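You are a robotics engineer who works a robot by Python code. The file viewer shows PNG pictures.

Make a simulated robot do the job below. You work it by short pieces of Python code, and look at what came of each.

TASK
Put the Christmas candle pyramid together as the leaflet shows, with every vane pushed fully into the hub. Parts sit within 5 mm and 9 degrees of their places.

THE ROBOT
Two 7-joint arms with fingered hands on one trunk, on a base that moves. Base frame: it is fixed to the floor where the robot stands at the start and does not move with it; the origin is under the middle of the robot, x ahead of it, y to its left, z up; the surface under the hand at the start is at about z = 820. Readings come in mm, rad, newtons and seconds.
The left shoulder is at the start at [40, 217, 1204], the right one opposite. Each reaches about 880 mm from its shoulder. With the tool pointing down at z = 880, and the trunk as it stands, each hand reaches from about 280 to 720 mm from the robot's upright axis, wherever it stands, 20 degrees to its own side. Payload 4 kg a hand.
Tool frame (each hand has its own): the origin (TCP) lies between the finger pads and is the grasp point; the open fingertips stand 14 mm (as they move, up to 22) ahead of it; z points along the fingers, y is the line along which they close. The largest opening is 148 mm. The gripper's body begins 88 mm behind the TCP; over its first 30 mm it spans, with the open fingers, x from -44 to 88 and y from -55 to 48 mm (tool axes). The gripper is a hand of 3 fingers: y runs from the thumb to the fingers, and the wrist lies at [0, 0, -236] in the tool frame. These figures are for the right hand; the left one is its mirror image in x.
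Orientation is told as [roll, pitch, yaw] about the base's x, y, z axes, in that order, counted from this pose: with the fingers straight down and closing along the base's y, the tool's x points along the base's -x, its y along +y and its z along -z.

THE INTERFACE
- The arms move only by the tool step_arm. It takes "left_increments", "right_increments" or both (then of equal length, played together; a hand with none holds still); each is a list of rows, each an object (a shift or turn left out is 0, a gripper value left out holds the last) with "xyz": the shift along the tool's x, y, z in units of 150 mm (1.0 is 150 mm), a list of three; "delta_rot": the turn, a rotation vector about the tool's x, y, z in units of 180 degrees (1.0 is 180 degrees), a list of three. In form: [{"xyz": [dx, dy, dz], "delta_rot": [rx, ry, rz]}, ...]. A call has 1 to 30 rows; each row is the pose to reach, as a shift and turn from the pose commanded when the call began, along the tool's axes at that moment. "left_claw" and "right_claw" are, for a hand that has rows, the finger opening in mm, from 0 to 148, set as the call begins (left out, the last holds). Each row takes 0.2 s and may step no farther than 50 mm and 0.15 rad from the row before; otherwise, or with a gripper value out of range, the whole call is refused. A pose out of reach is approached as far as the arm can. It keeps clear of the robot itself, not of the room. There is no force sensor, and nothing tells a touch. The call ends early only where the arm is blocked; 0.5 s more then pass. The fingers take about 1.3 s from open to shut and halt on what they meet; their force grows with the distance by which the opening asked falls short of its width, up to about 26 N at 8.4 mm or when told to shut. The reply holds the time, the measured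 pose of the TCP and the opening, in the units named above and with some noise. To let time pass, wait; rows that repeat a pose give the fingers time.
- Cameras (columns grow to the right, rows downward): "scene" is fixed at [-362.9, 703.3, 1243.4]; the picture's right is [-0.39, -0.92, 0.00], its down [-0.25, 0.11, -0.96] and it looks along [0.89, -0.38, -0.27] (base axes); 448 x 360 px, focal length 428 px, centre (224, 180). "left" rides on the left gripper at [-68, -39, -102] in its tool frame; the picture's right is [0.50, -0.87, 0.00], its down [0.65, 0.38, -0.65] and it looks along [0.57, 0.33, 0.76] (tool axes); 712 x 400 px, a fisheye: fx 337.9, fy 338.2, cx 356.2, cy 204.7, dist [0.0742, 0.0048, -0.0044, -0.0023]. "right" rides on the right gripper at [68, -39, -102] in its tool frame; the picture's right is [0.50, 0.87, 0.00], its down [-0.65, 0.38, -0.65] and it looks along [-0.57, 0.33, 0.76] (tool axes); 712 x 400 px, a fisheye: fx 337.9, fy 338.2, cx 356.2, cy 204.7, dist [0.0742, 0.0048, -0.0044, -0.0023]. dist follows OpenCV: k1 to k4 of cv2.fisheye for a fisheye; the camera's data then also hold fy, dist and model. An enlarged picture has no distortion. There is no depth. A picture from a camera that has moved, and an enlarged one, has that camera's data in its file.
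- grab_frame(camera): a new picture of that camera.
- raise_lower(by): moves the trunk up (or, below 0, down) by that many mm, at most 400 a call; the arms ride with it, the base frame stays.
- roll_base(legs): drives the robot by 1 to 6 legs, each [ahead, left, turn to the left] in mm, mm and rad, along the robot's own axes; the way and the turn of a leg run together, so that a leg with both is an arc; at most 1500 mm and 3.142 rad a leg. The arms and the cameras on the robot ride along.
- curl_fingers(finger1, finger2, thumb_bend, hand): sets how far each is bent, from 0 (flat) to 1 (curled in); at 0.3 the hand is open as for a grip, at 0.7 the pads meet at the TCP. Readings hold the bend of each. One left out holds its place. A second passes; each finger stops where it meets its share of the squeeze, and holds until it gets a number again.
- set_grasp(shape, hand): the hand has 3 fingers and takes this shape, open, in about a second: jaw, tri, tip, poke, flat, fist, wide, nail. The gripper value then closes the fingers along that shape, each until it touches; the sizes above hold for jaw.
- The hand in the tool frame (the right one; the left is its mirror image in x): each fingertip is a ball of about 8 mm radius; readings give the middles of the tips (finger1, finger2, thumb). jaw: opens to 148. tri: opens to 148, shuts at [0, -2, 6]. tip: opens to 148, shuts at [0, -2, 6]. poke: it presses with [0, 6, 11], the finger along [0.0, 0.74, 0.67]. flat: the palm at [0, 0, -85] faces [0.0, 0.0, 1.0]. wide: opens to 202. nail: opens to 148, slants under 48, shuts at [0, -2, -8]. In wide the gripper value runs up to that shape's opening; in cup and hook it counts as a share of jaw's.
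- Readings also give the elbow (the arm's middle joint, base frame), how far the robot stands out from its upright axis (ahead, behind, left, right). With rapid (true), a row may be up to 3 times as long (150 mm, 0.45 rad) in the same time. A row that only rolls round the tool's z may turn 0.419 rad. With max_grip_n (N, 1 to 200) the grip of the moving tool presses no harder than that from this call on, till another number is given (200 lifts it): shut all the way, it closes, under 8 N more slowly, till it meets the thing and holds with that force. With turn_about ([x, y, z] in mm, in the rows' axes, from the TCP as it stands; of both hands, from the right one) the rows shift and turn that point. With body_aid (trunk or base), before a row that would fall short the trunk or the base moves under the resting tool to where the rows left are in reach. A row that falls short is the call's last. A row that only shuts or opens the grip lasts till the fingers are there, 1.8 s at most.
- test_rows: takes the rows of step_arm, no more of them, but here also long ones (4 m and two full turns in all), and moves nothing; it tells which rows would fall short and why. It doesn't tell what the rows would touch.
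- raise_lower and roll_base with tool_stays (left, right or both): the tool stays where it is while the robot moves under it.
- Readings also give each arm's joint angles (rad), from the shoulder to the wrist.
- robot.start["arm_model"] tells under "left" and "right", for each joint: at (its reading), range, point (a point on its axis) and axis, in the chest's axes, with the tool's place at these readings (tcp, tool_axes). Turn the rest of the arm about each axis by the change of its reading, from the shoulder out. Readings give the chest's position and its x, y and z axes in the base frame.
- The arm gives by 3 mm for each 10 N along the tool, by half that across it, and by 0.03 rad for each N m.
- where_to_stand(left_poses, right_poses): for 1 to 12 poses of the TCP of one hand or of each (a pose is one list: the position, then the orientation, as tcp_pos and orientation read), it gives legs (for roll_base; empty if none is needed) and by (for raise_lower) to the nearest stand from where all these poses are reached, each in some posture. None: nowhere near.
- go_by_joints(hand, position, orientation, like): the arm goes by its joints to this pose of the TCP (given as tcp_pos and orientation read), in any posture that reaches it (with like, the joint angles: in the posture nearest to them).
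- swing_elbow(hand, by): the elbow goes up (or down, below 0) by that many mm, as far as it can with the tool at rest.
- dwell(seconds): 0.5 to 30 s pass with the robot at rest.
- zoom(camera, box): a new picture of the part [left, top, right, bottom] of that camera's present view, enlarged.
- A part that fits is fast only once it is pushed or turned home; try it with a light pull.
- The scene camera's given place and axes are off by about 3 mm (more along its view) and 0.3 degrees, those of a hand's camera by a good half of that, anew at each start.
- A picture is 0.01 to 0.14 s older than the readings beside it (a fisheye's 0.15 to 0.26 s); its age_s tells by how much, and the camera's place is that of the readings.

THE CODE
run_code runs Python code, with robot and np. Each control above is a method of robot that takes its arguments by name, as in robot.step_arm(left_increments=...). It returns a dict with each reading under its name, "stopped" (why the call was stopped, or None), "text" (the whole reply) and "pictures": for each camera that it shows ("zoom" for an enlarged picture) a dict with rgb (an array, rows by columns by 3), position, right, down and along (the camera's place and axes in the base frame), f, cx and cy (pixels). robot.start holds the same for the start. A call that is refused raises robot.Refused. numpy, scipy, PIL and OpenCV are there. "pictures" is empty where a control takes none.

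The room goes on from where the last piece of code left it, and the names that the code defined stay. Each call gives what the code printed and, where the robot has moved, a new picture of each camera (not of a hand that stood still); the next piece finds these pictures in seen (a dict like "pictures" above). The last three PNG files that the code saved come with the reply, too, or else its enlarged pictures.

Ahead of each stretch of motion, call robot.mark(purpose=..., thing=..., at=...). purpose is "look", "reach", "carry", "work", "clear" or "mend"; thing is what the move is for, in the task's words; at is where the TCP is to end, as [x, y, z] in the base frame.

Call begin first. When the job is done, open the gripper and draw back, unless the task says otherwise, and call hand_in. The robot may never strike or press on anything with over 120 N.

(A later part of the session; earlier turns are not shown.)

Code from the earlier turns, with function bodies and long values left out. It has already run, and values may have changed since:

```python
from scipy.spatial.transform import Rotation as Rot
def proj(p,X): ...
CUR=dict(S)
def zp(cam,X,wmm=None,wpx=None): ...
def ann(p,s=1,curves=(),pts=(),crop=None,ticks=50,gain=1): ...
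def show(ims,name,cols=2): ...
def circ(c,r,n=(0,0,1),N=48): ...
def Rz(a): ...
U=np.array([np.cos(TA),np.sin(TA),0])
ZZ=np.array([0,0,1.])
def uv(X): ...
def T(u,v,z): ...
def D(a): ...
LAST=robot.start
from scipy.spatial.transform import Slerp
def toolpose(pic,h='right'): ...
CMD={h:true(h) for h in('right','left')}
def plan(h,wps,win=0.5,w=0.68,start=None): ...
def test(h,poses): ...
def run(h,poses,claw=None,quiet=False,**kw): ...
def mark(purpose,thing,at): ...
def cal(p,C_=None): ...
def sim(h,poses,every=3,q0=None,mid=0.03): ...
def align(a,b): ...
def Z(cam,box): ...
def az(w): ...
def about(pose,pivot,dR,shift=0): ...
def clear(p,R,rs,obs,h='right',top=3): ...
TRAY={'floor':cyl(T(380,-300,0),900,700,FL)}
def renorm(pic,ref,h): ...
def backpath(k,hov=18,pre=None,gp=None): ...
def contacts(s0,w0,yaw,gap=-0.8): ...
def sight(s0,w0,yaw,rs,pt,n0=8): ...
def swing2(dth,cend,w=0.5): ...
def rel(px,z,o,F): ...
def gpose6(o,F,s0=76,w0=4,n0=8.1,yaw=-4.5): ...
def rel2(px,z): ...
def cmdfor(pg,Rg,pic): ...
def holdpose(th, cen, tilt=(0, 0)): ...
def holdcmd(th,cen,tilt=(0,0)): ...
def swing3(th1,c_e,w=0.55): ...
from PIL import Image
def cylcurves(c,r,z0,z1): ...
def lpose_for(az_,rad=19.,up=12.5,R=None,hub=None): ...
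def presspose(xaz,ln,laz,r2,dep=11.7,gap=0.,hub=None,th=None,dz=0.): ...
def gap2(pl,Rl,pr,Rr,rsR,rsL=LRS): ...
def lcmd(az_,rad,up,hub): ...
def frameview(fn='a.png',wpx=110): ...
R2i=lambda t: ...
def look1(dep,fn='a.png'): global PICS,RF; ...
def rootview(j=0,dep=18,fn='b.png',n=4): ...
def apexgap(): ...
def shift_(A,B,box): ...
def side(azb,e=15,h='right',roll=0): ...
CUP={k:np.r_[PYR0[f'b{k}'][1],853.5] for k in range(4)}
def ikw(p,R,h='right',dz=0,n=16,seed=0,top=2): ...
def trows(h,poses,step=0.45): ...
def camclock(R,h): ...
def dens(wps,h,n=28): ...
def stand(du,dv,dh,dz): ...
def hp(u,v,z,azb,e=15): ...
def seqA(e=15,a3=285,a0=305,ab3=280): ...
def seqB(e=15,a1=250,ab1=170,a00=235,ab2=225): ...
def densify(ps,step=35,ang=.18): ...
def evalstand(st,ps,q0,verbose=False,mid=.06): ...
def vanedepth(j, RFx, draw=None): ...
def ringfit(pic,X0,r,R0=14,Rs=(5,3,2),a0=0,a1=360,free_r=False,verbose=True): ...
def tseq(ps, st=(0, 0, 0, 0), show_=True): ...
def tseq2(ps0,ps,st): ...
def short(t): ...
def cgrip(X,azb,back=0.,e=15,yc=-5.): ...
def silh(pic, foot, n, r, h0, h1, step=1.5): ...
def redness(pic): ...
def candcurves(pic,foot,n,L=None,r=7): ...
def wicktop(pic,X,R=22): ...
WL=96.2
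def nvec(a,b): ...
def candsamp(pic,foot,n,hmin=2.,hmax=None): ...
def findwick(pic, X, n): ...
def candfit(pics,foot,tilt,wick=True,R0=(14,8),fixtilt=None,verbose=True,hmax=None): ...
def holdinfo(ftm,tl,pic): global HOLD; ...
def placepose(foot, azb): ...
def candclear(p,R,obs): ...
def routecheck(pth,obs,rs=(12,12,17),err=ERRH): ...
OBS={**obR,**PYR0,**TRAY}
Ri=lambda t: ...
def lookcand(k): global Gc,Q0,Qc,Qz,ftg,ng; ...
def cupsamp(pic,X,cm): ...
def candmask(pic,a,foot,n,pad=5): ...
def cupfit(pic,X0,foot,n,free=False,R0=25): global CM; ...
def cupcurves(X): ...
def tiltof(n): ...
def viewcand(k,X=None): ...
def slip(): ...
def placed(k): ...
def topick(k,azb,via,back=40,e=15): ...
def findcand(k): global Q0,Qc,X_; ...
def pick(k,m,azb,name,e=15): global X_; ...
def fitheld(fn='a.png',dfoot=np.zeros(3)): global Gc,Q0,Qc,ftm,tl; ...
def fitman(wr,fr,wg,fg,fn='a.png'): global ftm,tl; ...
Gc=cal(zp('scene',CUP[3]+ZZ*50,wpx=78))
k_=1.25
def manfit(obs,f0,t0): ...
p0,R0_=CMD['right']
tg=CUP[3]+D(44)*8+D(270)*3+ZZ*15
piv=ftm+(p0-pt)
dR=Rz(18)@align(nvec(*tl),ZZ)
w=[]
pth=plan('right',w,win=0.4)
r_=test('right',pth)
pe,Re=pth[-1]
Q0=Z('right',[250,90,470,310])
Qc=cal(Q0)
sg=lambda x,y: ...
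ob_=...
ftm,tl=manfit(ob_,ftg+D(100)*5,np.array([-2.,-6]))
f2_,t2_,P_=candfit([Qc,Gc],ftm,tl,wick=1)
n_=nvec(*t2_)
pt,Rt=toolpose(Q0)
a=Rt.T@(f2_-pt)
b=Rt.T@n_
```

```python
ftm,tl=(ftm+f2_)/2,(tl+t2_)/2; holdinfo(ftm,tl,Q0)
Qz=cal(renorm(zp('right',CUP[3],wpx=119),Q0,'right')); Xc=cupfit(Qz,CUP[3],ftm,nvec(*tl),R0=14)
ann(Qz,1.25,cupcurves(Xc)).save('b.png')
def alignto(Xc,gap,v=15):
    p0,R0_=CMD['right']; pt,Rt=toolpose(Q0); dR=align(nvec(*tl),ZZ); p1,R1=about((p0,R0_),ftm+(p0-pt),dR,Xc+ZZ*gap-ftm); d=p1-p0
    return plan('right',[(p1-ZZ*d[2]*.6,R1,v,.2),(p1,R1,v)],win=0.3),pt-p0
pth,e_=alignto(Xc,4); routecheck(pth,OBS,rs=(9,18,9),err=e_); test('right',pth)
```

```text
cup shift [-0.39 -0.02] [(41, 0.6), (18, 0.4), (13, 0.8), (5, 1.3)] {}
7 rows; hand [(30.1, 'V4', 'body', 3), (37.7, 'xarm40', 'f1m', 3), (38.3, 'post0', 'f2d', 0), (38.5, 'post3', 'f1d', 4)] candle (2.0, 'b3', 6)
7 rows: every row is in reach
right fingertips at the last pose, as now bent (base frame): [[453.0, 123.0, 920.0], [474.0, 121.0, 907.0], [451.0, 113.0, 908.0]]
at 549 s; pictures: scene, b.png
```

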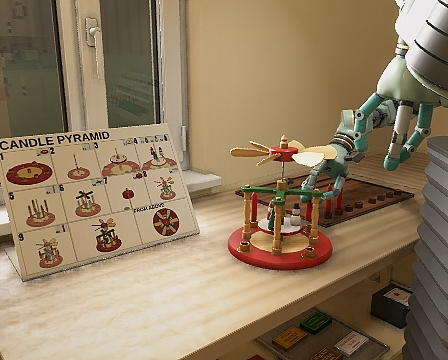

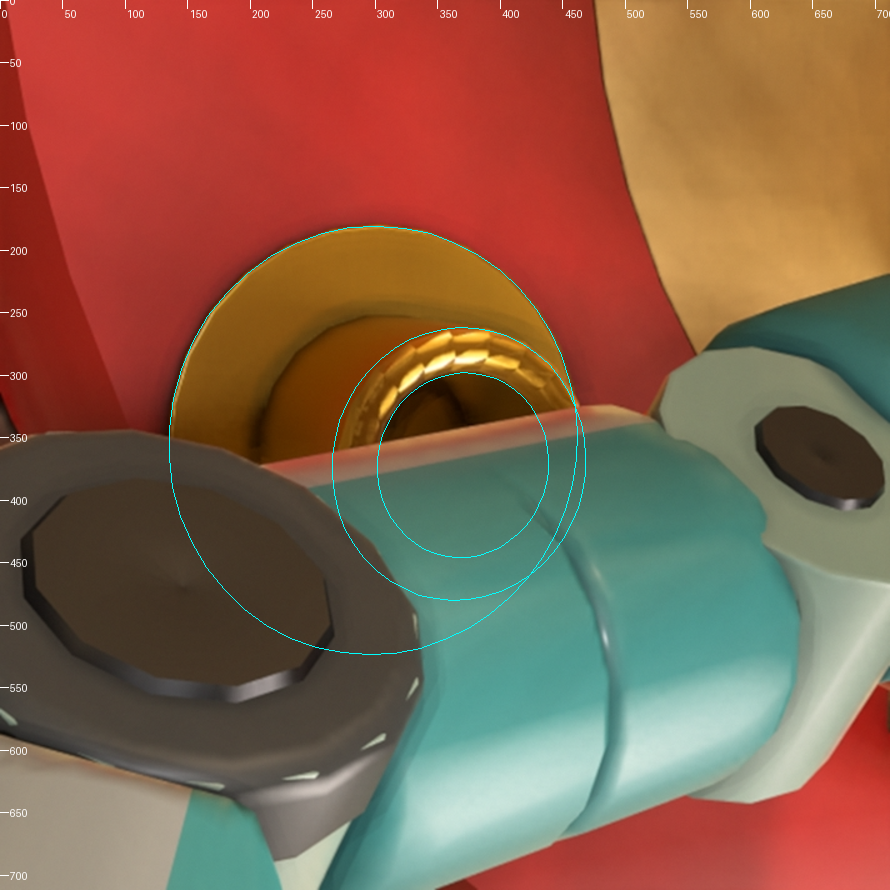

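```python
mark('carry','second candle into the right brass cup',pth[-1][0]-ZZ*19); run('right',pth); print(LAST['right_fingertips'])
lookcand(3); Q0=Z('right',[215,80,455,320]); Qc=cal(Q0); Qz=cal(renorm(zp('right',CUP[3],wpx=119),Q0,'right')); Xc=cupfit(Qz,CUP[3],ftg,ng,R0=20)
print('model foot - cup',(uv(ftg)-uv(Xc)).round(2),(ftg-Xc)[2].round(2),'tilt',tiltof(ng).round(1))
u_,v_=proj(Gc,CUP[3])[0].astype(int)
show([ann(Qc,1.25,candcurves(Qc,ftg,ng)+cupcurves(Xc),pts=[ftg+ng*WL],gain=1.6),ann(Gc,5,candcurves(Gc,ftg,ng)+cupcurves(Xc)[:1],crop=(u_-80,v_-140,u_+80,v_+38))],'a.png')
```

```text
t=550.3 right uv=[168.61   0.14] z=915.2 err=[-1.48 -0.36  1.82] rot=[ 0.32  0.15 -0.31] w=15.8 bend=[0.71, 0.65, 0.68] q=[0.756, 1.171, -1.068, 2.337, 1.292, -0.997, 1.438] elbow=[ 243. -433.],1098.7 chest=1210.9 stopped=None
[[7.4, 4.6, 2.1], [-15.2, 9.7, 4.9], [-0.6, -10.4, 3.8]]
cup shift [0.54 0.21] [(37, 0.4), (13, 1.9), (5, 0.4), (1, 2.6)] {}
model foot - cup [-0.19  0.12] 4.37 tilt [-0.2  0. ]
at 550 s; pictures: scene, right, a.png
```

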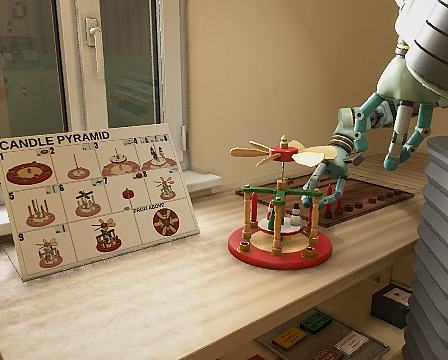

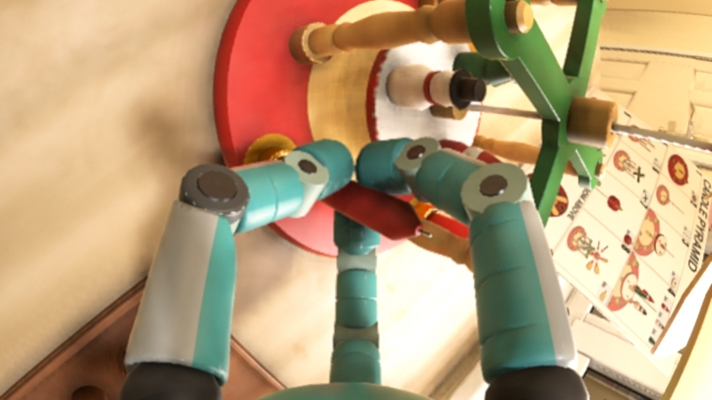

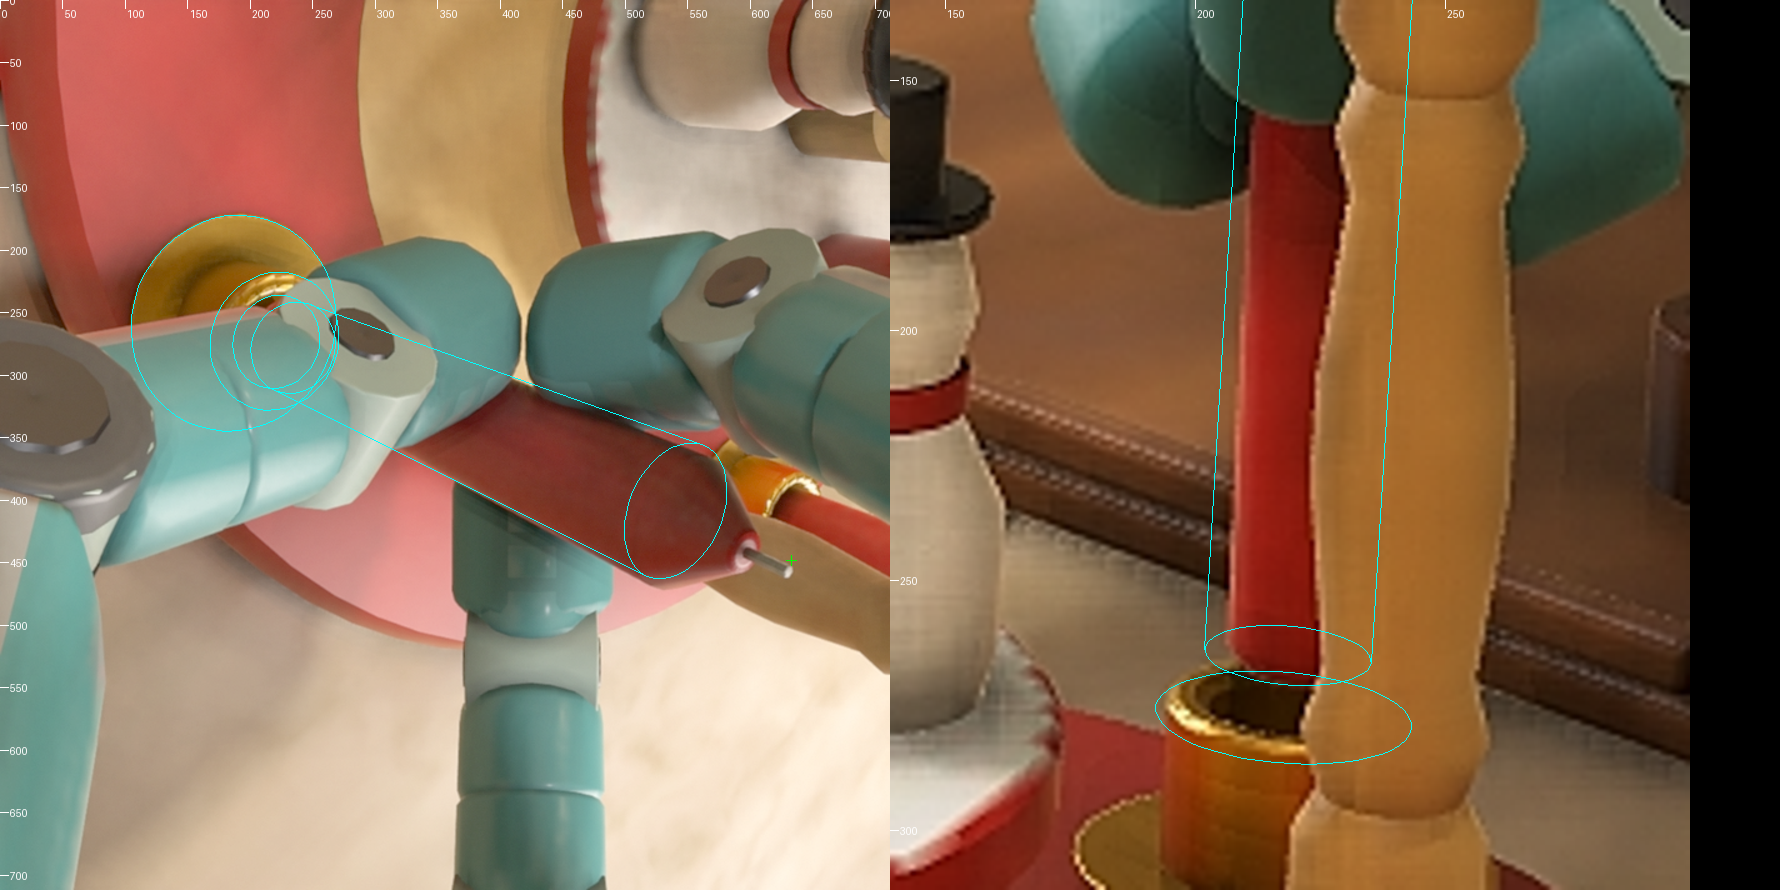

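```python
x0_,y0_=u_-80,v_-140; sg=lambda x,y:((x-890)/5+x0_,y/5+y0_)
Gs_=dict(Gc); dpx=np.array([7.,-5.])/5; dist=np.linalg.norm(Xc-np.array(Gc['position'])); Gs_['position']=np.array(Gc['position'])-np.array(Gc['right'])*dpx[0]*dist/Gc['f']-np.array(Gc['down'])*dpx[1]*dist/Gc['f']
ob_=[(Qc,'w',788/k_,571/k_),(Qc,'s',398/k_,451/k_),(Qc,'s',640/k_,581/k_),(Qc,'s',530/k_,385/k_),(Qc,'s',680/k_,445/k_),(Gs_,'sl',*sg(1251,170)),(Gs_,'sl',*sg(1236,420)),(Gs_,'sl',*sg(1227,630)),(Gs_,'b',*sg(1310,678))]
ftm,tl=manfit(ob_,ftg,tiltof(ng))
f2_,t2_,P_=candfit([Qc],ftm,tl,wick=1,fixtilt=1.); n_=nvec(*tl)
print('foot - cup',(uv(ftm)-uv(Xc)).round(2),(ftm-Xc)[2].round(2))
show([ann(Qc,2.2,candcurves(Qc,ftm,n_)+cupcurves(Xc),pts=[ftm+n_*WL],gain=1.6,crop=(270,200,674,560)),ann(Gs_,5,candcurves(Gs_,ftm,n_)+cupcurves(Xc),crop=(u_-80,v_-120,u_+80,v_+58))],'a.png')
```

```text
foot [172.4  -1.9] 858.2 tilt [ 1.1 -0.4] res [-0.4  0.2  0.1  0.2 -0.2  0.3  1.  -0.4 -0.1 -0.4]
foot [171.13  -2.08] 858.4 tilt [ 1.9  -0.38] cam [] [(49, 0.93)] sd [0.16 0.19 0.4  0.22 0.21]
foot - cup [-1.69  0.06] 4.71
at 550 s; pictures: a.png
```

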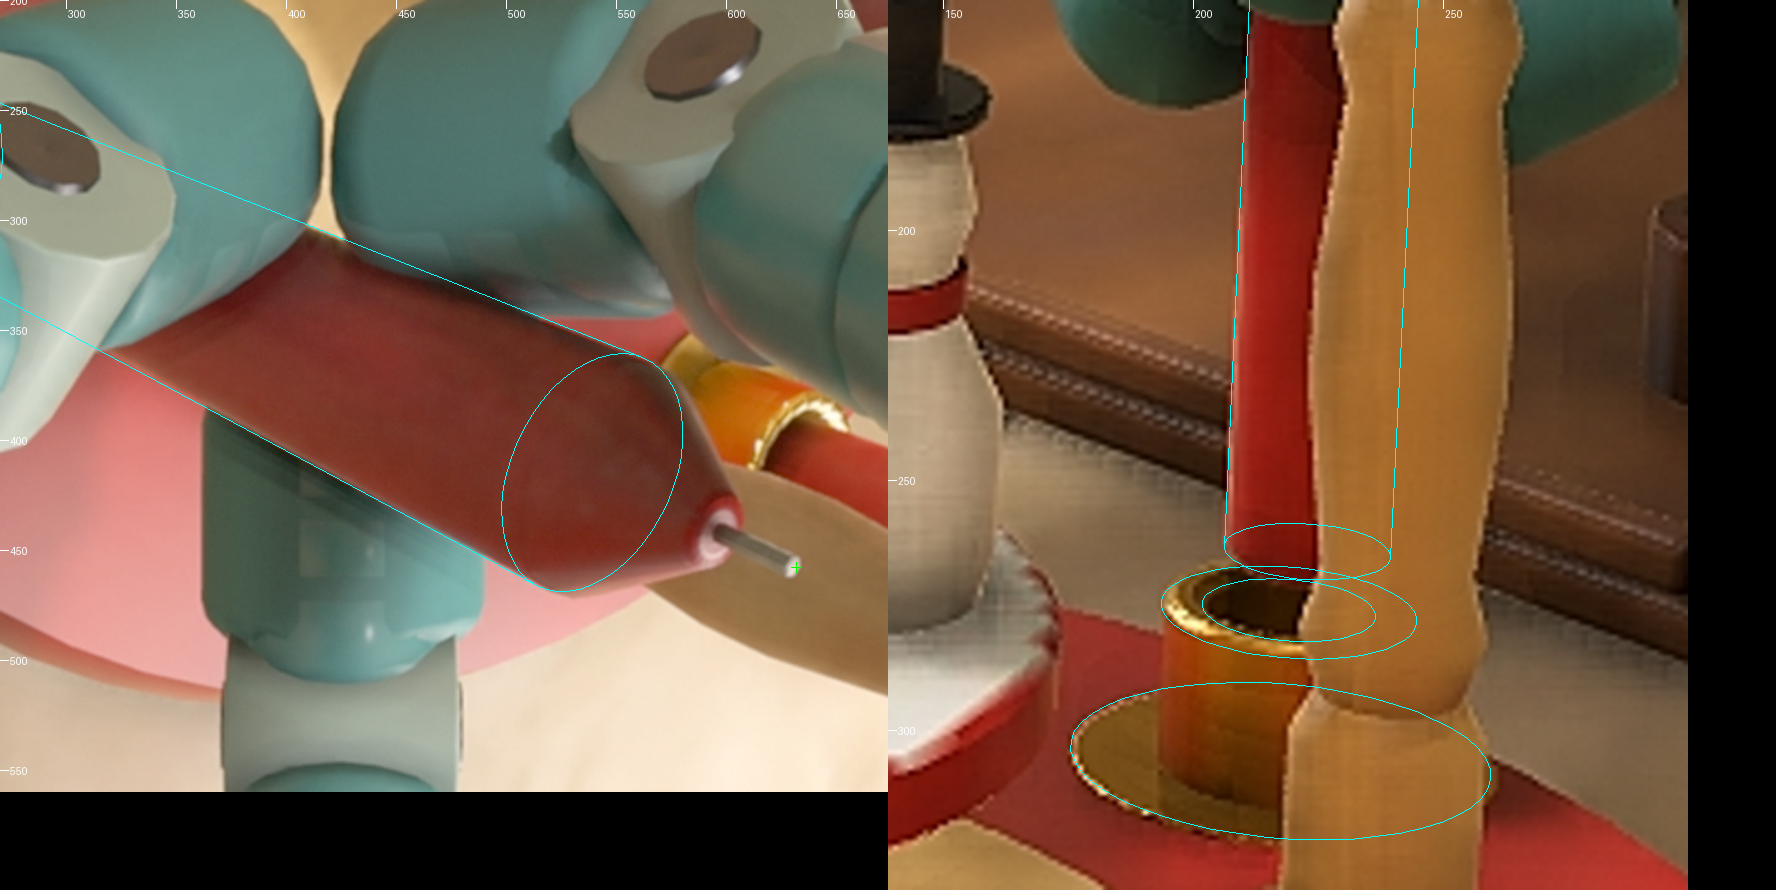

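```python
holdinfo(ftm,tl,Q0); p0,R0_=CMD['right']; pt,Rt=toolpose(Q0); dR=align(nvec(*tl),ZZ); p1,R1=about((p0,R0_),ftm+(p0-pt),dR,Xc+U*.2+ZZ*3-ftm)
run('right',plan('right',[(p1,R1,7,.1),(p1-ZZ*9,R1,10)],win=0.3)); print(LAST['right_fingertips'])
def viewb3():
    global Q0,Qc
    lookcand(3); Q0=Z('right',[215,80,455,320]); Qc=cal(Q0)
    print('model foot - cup',(uv(ftg)-uv(Xc)).round(2),(ftg-Xc)[2].round(2),'tilt',tiltof(ng).round(1))
    Gx=dict(Gc); Gx['position']=Gs_['position']; u_,v_=proj(Gx,CUP[3])[0].astype(int)
    show([ann(Qc,1.25,candcurves(Qc,ftg,ng)+cupcurves(Xc),pts=[ftg+ng*WL],gain=1.6),ann(Gx,5,candcurves(Gx,ftg,ng)+cupcurves(Xc)[:1],crop=(u_-80,v_-140,u_+80,v_+38))],'a.png')
viewb3()
```

```text
t=552.3 right uv=[168.7    0.88] z=905.3 err=[-2.28 -0.15  2.81] rot=[-0.05  0.38 -0.34] w=15.8 bend=[0.71, 0.65, 0.68] q=[0.74, 1.155, -1.077, 2.327, 1.258, -1.009, 1.445] elbow=[ 243. -429.],1095.7 chest=1210.9 stopped=None
[[7.4, 4.6, 2.1], [-15.2, 9.7, 4.9], [-0.6, -10.4, 3.8]]
model foot - cup [-0.94  0.26] -5.35 tilt [0.3 0.3]
at 552 s; pictures: scene, right, a.png
```

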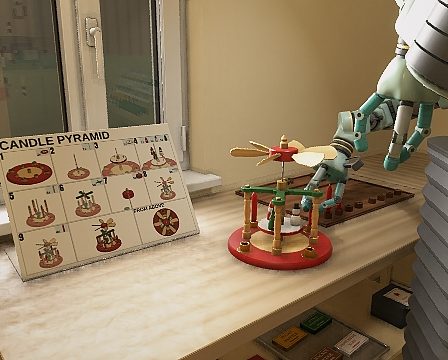

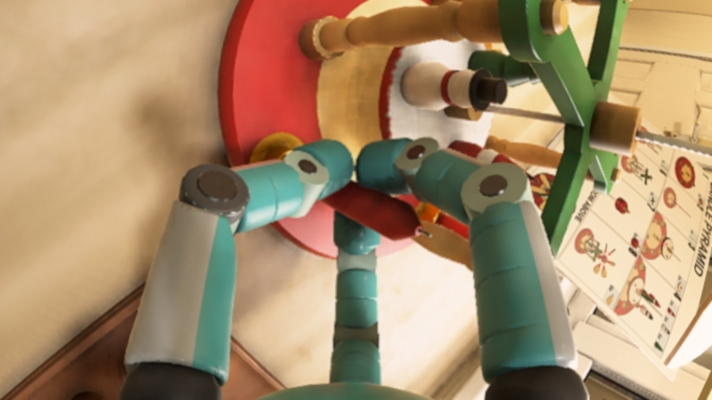

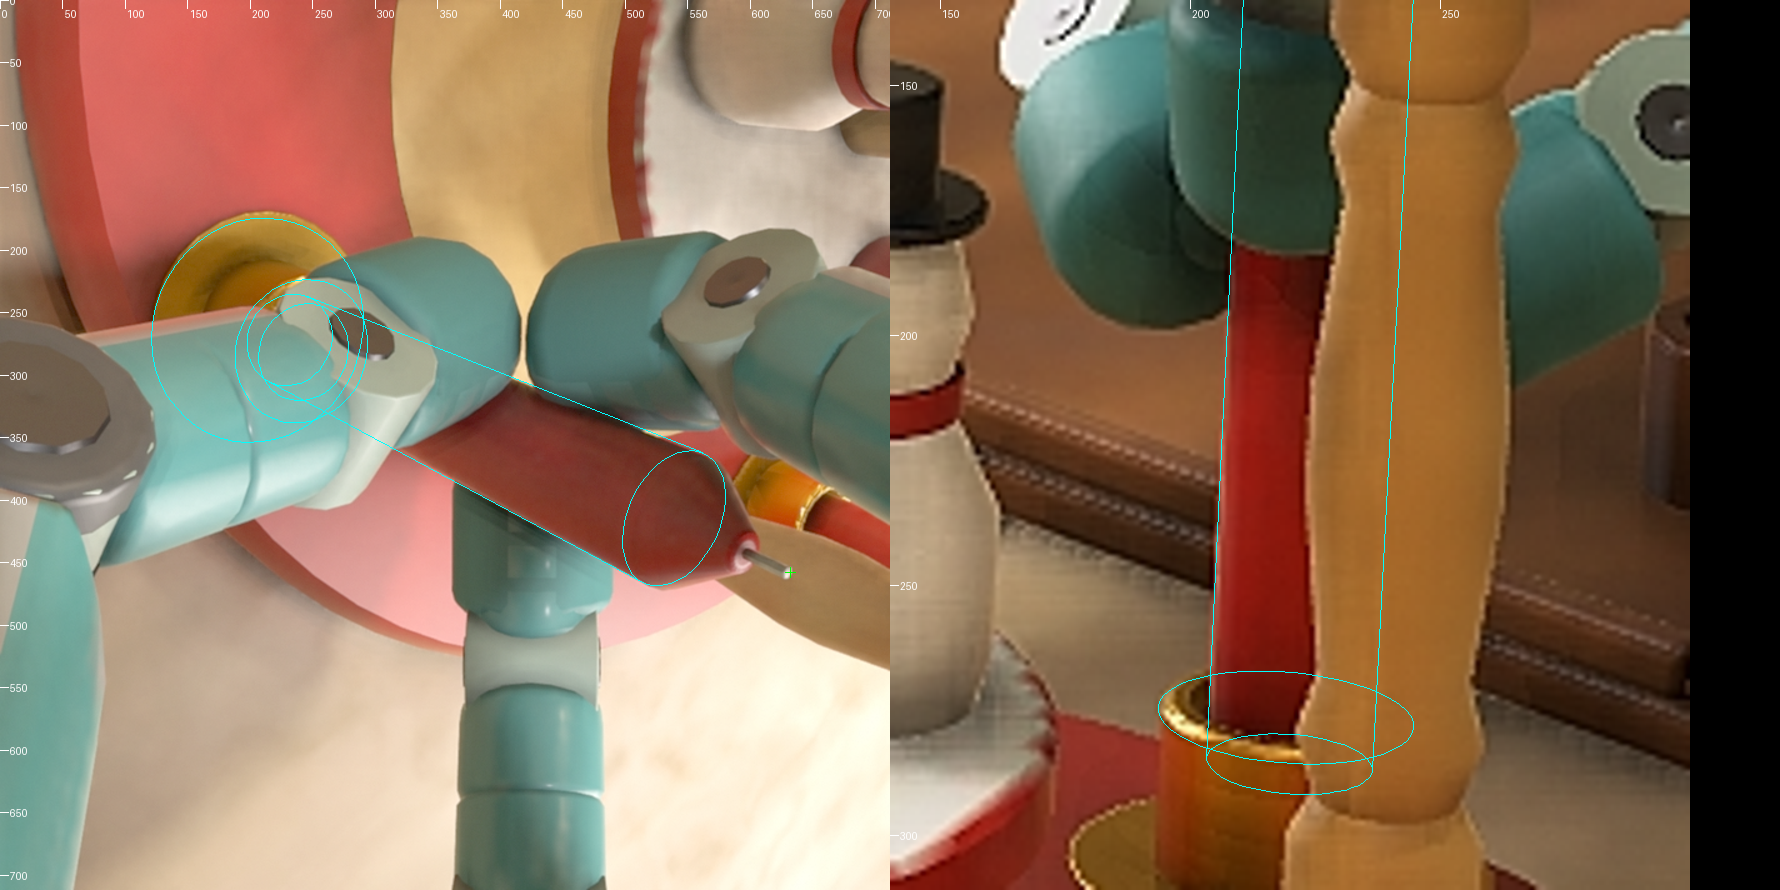

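```python
p0,R0_=CMD['right']; run('right',plan('right',[(p0-ZZ*10.8+U*.5,R0_,12)],win=0.3)); print(LAST['right_fingertips']); viewb3()
```

```text
t=553.7 right uv=[168.92  -0.45] z=896.3 err=[-2.22 -1.51  4.59] rot=[ 0.08  0.37 -0.29] w=15.5 bend=[0.71, 0.65, 0.68] q=[0.716, 1.152, -1.08, 2.311, 1.232, -0.984, 1.428] elbow=[ 243. -430.],1088.7 chest=1210.9 stopped=None
[[7.4, 4.6, 2.1], [-15.2, 9.7, 4.9], [0.3, -9.4, 4.9]]
model foot - cup [-0.33 -0.01] -14.29 tilt [0.2 0.2]
at 554 s; pictures: scene, right, a.png
```

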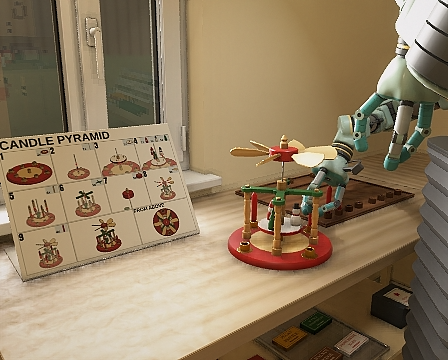

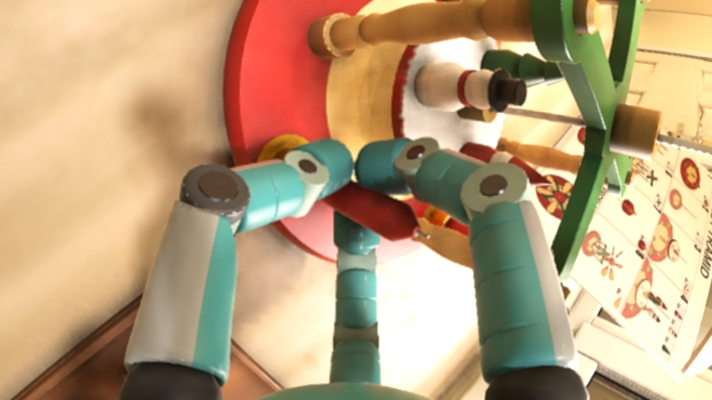

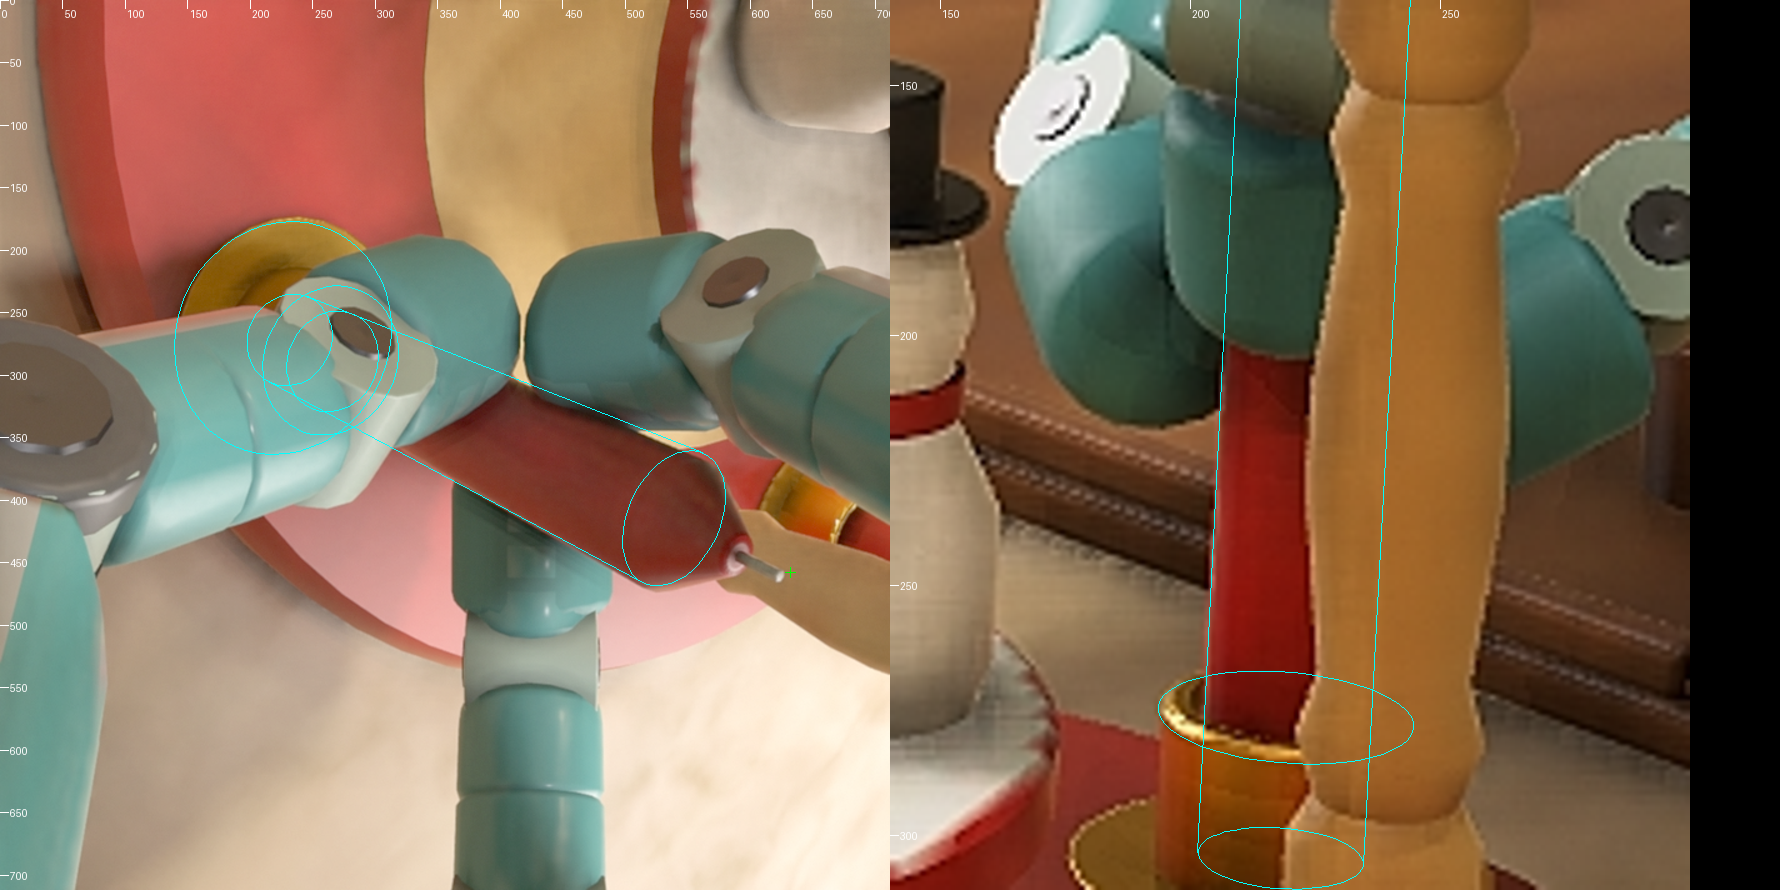

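```python
OBS['pc3']=('cyl',CUP[3][:2],7.3,838.,922.); OBS['pc3t']=('cap',np.r_[CUP[3][:2],922],np.r_[CUP[3][:2],934],2.5)
pt,Rt=toolpose(CUR['right']); p0,R0_=CMD['right']; azb_=az(-Rt[:,2]); print(azb_)
for cl_ in (50,70,90):
  for el in (48,60,75):
    dirn=D(azb_)*np.cos(np.radians(el))+ZZ*np.sin(np.radians(el)); rr=8+cl_/2
    cs=[clear(pt+dirn*s_,Rt,[rr]*3,OBS,top=8) for s_ in range(0,70,5)]; cs=sum(cs,[])
    print(cl_,el,min(c for c in cs if c[1].startswith('pc3')),min(c for c in cs if not c[1].startswith(('pc3','b3'))))
GZ=890.; CAND={k:np.r_[TRAY[f'cand{k}'][1],GZ] for k in range(4)}
for k in (1,0):
    for a_ in (195,205,215,230,250,275): print(k,a_,clear(*cgrip(CAND[k],a_,e=11),[31]*3,{n:o for n,o in OBS.items() if n not in(f'cand{k}',f'wick{k}',f'ccup{k}')+(('cand1','wick1') if k==0 else ())},top=2))
```

```text
277.37363438650306
50 48 (2.0, 'pc3t', 'f1t') (26.7, 'post3', 'f1t')
50 60 (8.3, 'pc3t', 'f1t') (26.7, 'post3', 'f1t')
50 75 (10.1, 'pc3', 'f2t') (26.7, 'post3', 'f1t')
70 48 (11.1, 'pc3t', 'f1t') (22.3, 'post3', 'f1t')
70 60 (17.6, 'pc3t', 'f1d') (22.3, 'post3', 'f1t')
70 75 (18.2, 'pc3t', 'f1m') (21.8, 'xarm40', 'f1d')
90 48 (20.7, 'pc3t', 'f1t') (16.7, 'xarm40', 'f1d')
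90 60 (23.8, 'pc3t', 'f1m') (16.6, 'xarm40', 'f1d')
90 75 (23.8, 'pc3t', 'f1m') (13.7, 'xarm40', 'f1t')
1 195 [(6.7, 'cand0', 'tht'), (11.8, 'ccup2', 'f2d')]
1 205 [(8.8, 'ccup2', 'f2m'), (9.6, 'cand0', 'tht')]
1 215 [(7.3, 'ccup2', 'f2m'), (13.3, 'cand0', 'tht')]
1 230 [(5.4, 'ccup2', 'f2m'), (15.9, 'ccup3', 'f2m')]
1 250 [(4.7, 'ccup2', 'f2m'), (12.8, 'ccup3', 'f2p')]
1 275 [(15.6, 'ccup2', 'f2m'), (20.3, 'floor', 'f2m')]
0 195 [(11.7, 'ccup1', 'f2d'), (20.3, 'floor', 'f2m')]
0 205 [(8.8, 'ccup1', 'f2m'), (20.3, 'floor', 'f2m')]
0 215 [(7.3, 'ccup1', 'f2m'), (20.3, 'floor', 'f2m')]
0 230 [(5.5, 'ccup1', 'f2m'), (15.9, 'ccup2', 'f2m')]
0 250 [(4.7, 'ccup1', 'f2m'), (12.9, 'ccup2', 'f2p')]
0 275 [(15.5, 'ccup1', 'f2m'), (20.3, 'floor', 'f2m')]
at 554 s; pictures: none, as the robot has not moved
```

```python
dirn=D(azb_)*np.cos(np.radians(63))+ZZ*np.sin(np.radians(63))
pre=[(p0+dirn*62,R0_),(T(150,-150,985),side(255,30))]
def seqC(e=12,a1=207,ab1=170,ab2=215,z=930):
    P=lambda X,a:(X,side(a,e))
    return [P(CAND[1]+D(a1)*45+ZZ*10,a1),P(CAND[1],a1),P(CAND[1]+ZZ*35,a1),P(T(110,-110,z),a1+10),P(T(20,60,z),220),P(T(60,205,z),200),P(T(188.7,199,925),ab1),P(T(188.7,199,900),ab1),P(T(140,212,915),ab1),P(T(40,190,z),205),P(T(15,50,z),220),P(T(110,-150,z),a1),P(CAND[0],a1),P(CAND[0]+ZZ*35,a1),P(T(90,-70,z),215),P(T(40,60,z),ab2),P(T(84,103,925),ab2),P(T(84,103,900),ab2),P(T(84,103,910)+D(ab2)*80,ab2)]
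for st in [(-140,190,0,100),(-140,190,0,50),(-140,190,0,0),(-190,190,0,0),(-190,190,0,60),(-220,150,0,0),(-220,150,0,60),(-200,240,0,0),(-200,240,0,60),(-250,200,0,0),(-180,190,-15,0),(-180,190,-15,80),(-180,150,15,0),(-180,150,15,80),(-240,100,15,0),(-240,100,15,80)]:
    print(st,short(tseq2(pre,seqC(),st)))
```

```text
(-140, 190, 0, 100) row 2: joint 4 at its end (1 is at the shoulder)
(-140, 190, 0, 50) row 2: joint 4 at its end (1 is at the shoulder)
(-140, 190, 0, 0) row 2: joint 4 at its end (1 is at the shoulder)
(-190, 190, 0, 0) row 2: joint 4 at its end (1 is at the shoulder)
(-190, 190, 0, 60) row 2: joint 4 at its end (1 is at the shoulder)
(-220, 150, 0, 0) row 2: joint 4 at its end (1 is at the shoulder)
(-220, 150, 0, 60) row 2: joint 4 at its end (1 is at the shoulder)
(-200, 240, 0, 0) row 2: joint 4 at its end (1 is at the shoulder)
(-200, 240, 0, 60) row 2: joint 4 at its end (1 is at the shoulder)
(-250, 200, 0, 0) row 2: joint 4 at its end (1 is at the shoulder)
(-180, 190, -15, 0) row 2: joint 4 at its end (1 is at the shoulder)
(-180, 190, -15, 80) row 2: joint 4 at its end (1 is at the shoulder)
(-180, 150, 15, 0) row 2: joint 4 at its end (1 is at the shoulder)
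(-180, 150, 15, 80) row 2: joint 4 at its end (1 is at the shoulder)
(-240, 100, 15, 0) row 2: joint 4 at its end (1 is at the shoulder)
(-240, 100, 15, 80) row 2: joint 4 at its end (1 is at the shoulder)
at 554 s; pictures: scene
```

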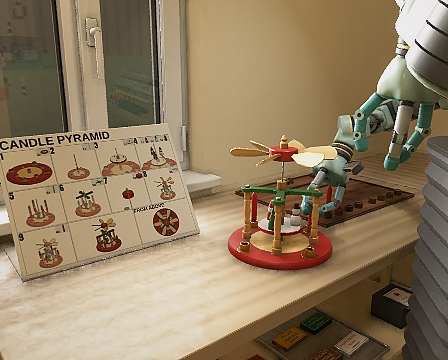

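```python
WAIT=(T(195,-110,985),side(272,32))
pre=[(p0+dirn*62,R0_),WAIT]
mid_=[WAIT,(T(170,-185,950),side(235,20))]
for st in [(-140,190,0,100),(-140,190,0,50),(-140,190,0,0),(-190,190,0,0),(-190,190,0,60),(-220,150,0,0),(-220,150,0,60),(-200,240,0,0),(-200,240,0,60),(-250,200,0,0),(-180,190,-15,0),(-180,190,-15,80),(-180,150,15,0),(-180,150,15,80),(-240,100,15,0),(-240,100,15,80)]:
    print(st,short(tseq2(pre,mid_+seqC(),st)))
```

```text
(-140, 190, 0, 100) row 10: the arm would meet the robot's body
(-140, 190, 0, 50) OK
(-140, 190, 0, 0) row 9: joint 4 at its end (1 is at the shoulder)
(-190, 190, 0, 0) row 9: joint 4 at its end (1 is at the shoulder)
(-190, 190, 0, 60) OK
(-220, 150, 0, 0) OK
(-220, 150, 0, 60) OK
(-200, 240, 0, 0) row 9: joint 4 at its end (1 is at the shoulder)
(-200, 240, 0, 60) OK
(-250, 200, 0, 0) OK
(-180, 190, -15, 0) OK
(-180, 190, -15, 80) row 10: the arm would meet the robot's body
(-180, 150, 15, 0) row 9: joint 4 at its end (1 is at the shoulder)
(-180, 150, 15, 80) OK
(-240, 100, 15, 0) row 15: joint 4 at its end (1 is at the shoulder)
(-240, 100, 15, 80) OK
at 554 s; pictures: scene
```

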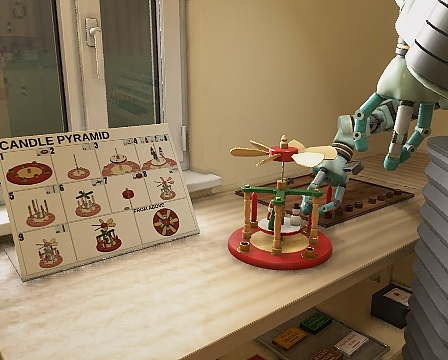

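```python
import os,glob,json
fs=sorted(glob.glob('/workdir/runs/start0/*')); print(len(fs),fs[:3],fs[-6:])
im_=Image.open([f for f in fs if f.endswith('right.png')][-1]); print(im_.info)
```

```text
9 ['/workdir/runs/start0/a.png', '/workdir/runs/start0/b.png', '/workdir/runs/start0/c.png'] ['/workdir/runs/start0/now.json', '/workdir/runs/start0/now_left.png', '/workdir/runs/start0/now_right.png', '/workdir/runs/start0/now_scene.png', '/workdir/runs/start0/pics', '/workdir/runs/start0/printed.txt']
{}
at 554 s; pictures: none, as the robot has not moved
```

```python
fs=sorted(glob.glob('/workdir/runs/start0/pics/*')); print(len(fs),fs[-4:])
fr=[f for f in fs if f.endswith('_right.png') or f.endswith('_left.png')]; print(len(fr)); print(Image.open(fr[-1]).info)
```

```text
4106 ['/workdir/runs/start0/pics/998_zoom.json', '/workdir/runs/start0/pics/998_zoom.png', '/workdir/runs/start0/pics/999_right.json', '/workdir/runs/start0/pics/999_right.png']
1013
{}
at 554 s; pictures: none, as the robot has not moved
```

```python
print(json.load(open(fr[-1][:-4]+'.json')))
cen_=T(-490,-3,0); ring=np.array([cen_+r_*D(a) for a in range(60,271,15) for r_ in (330,450)])
best=[]
for f in fr:
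    j=json.load(open(f[:-4]+'.json')); j['position']=np.array(j['position'])
    try: a=proj(j,ring)
    except Exception: continue
    cpos=j['position']; t_=(cpos[2]-820)/cpos[2]; ut=uv(cpos)[0]+(np.array([uv(x)[0] for x in ring])-uv(cpos)[0])*t_
    ok=(a[:,0]>0)&(a[:,0]<712)&(a[:,1]>0)&(a[:,1]<400)&(ut<-40)&(((ring-cpos)@np.array(j['along']))>0)
    best.append((int(ok.sum()),int(os.path.basename(f).split('_')[0]),f))
best.sort(reverse=True); print([(b[0],b[1]) for b in best[:40]])
sel=[]; 
for b in best:
    if all(abs(b[1]-s_[1])>60 for s_ in sel): sel.append(b)
    if len(sel)==4: break
ims_=[]
for _,_,f in sel:
    j=json.load(open(f[:-4]+'.json')); j['position']=np.array(j['position']); j['rgb']=np.array(Image.open(f).convert('RGB')); ims_.append(ann(j,1.25,[circ(cen_,300),circ(cen_,450)],ticks=0))
show(ims_,'a.png')
```

```text
{'position': [328.0, 180.3, 1230.9], 'right': [-0.9562, 0.086, -0.2798], 'down': [-0.0101, 0.9456, 0.3252], 'along': [0.2925, 0.3137, -0.9033], 'f': 337.9, 'cx': 356.2, 'cy': 204.7, 'fy': 338.2, 'dist': [0.0742, 0.0048, -0.0044, -0.0023], 'model': 'fisheye', 'age_s': 0.187}
[(30, 130), (30, 126), (30, 120), (30, 109), (30, 103), (30, 99), (30, 95), (30, 90), (30, 86), (30, 79), (30, 76), (30, 74), (30, 69), (20, 1378), (20, 1376), (20, 1373), (20, 1372), (20, 62), (20, 48), (20, 33), (20, 32), (20, 31), (20, 30), (20, 29), (20, 28), (20, 27), (20, 26), (20, 1), (20, 0), (19, 1491), (19, 1487), (19, 1485), (19, 1482), (19, 1481), (18, 1004), (18, 1001), (18, 999), (18, 995), (18, 770), (18, 768)]
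at 554 s; pictures: a.png
```

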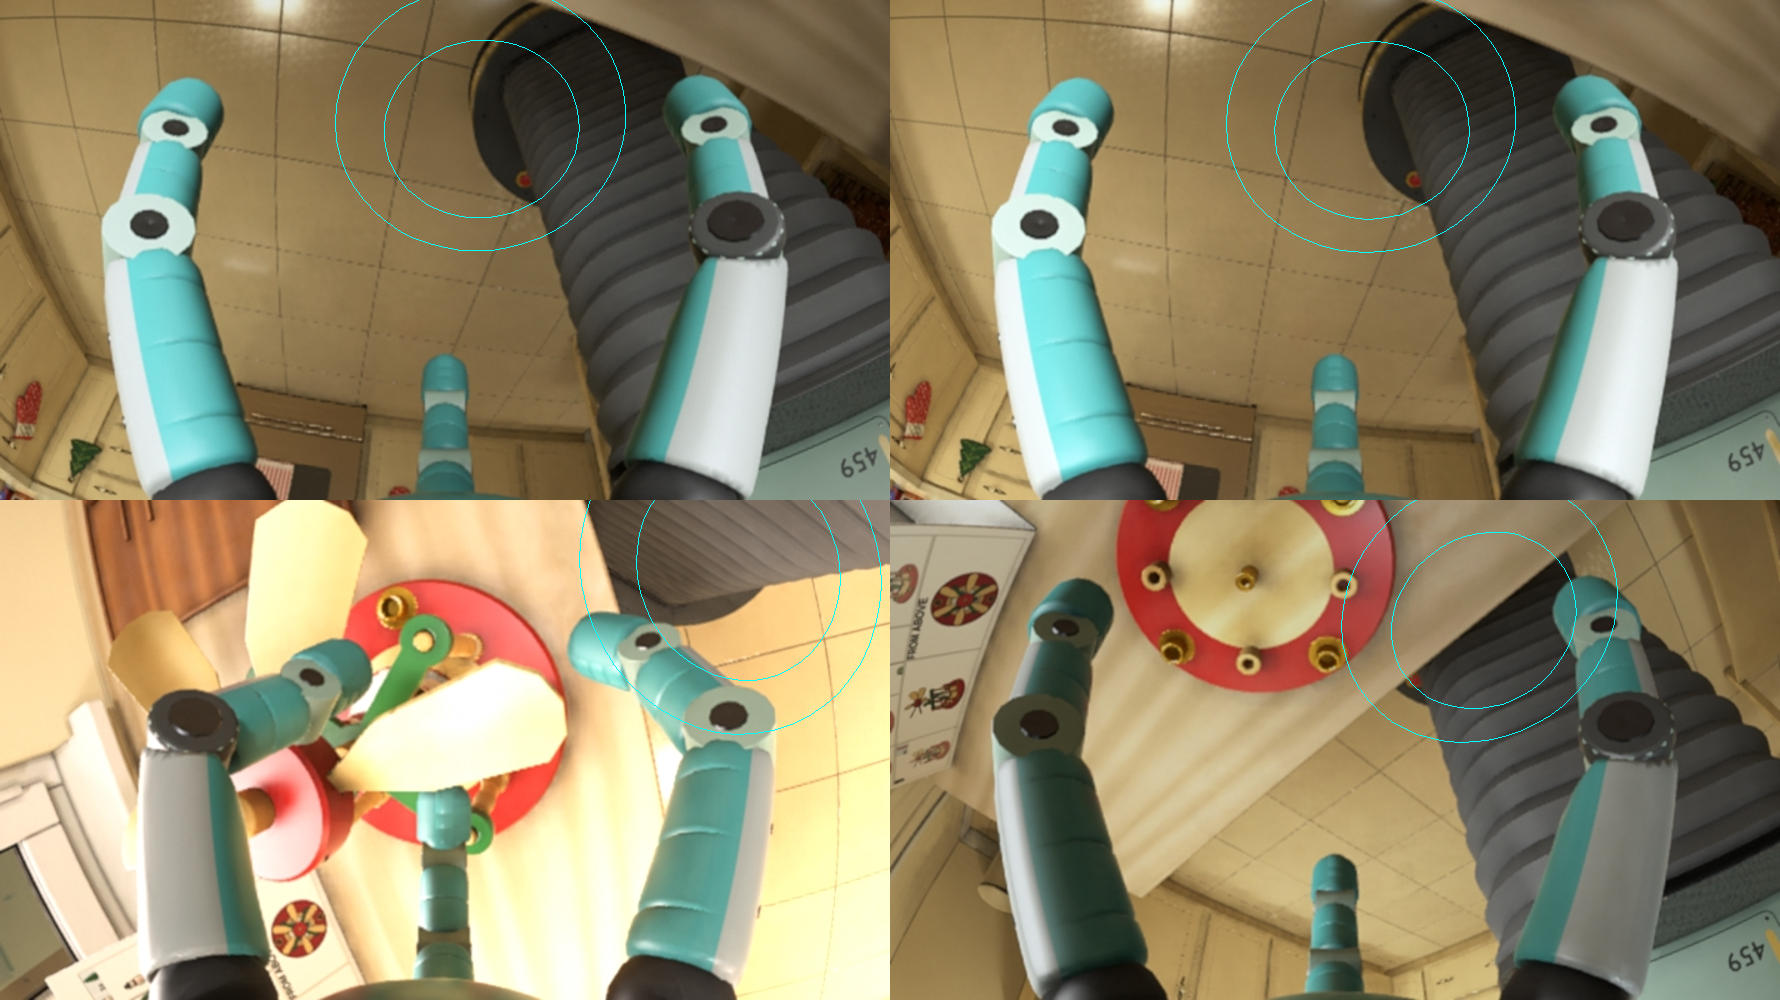

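```python
s1=Slerp([0,1],Rot.from_matrix([R0_,WAIT[1]]))
pth=plan('right',[(p0+ZZ*2.2,R0_,6),(p0+dirn*58,R0_,70),(WAIT[0],WAIT[1],130)],win=0.4)
routecheck(pth,OBS,rs=(34,34,34),err=np.array([-1.5,-1.5,2.5])); r_=test('right',pth); assert 'every row' in r_['text']
mark('clear','second candle',WAIT[0]); run('right',pth,claw=52)
Gc=cal(zp('scene',T(200,70,915),wpx=115)); cv_=[]
for k in (0,3): cv_+=candcurves(Gc,CUP[k]-ZZ*14.6,ZZ)
ann(Gc,2.6,cv_,ticks=0,pts=[CUP[k]+ZZ*(WL-14.6) for k in (0,3)]).save('a.png')
```

```text
14 rows; hand [(8.9, 'pc3t', 'f1t', 5), (10.2, 'pc3', 'f1t', 4), (22.5, 'b3', 'tht', 0), (27.4, 'post3', 'f1t', 0)] candle (999,)
14 rows: every row is in reach
right fingertips at the last pose, as now bent (base frame): [[511.0, 22.0, 992.0], [520.0, 15.0, 971.0], [500.0, 16.0, 985.0]]
t=557.9 right uv=[ 192.97 -110.43] z=987.0 err=[-1.86 -0.92  2.02] rot=[ 0.12  0.07 -0.05] w=52.0 bend=[0.56, 0.56, 0.56] q=[0.599, 1.745, -1.168, 2.436, 1.23, -0.101, 1.606] elbow=[ 181. -553.],1247.7 chest=1210.9 stopped=None
at 558 s; pictures: scene, right, a.png
```

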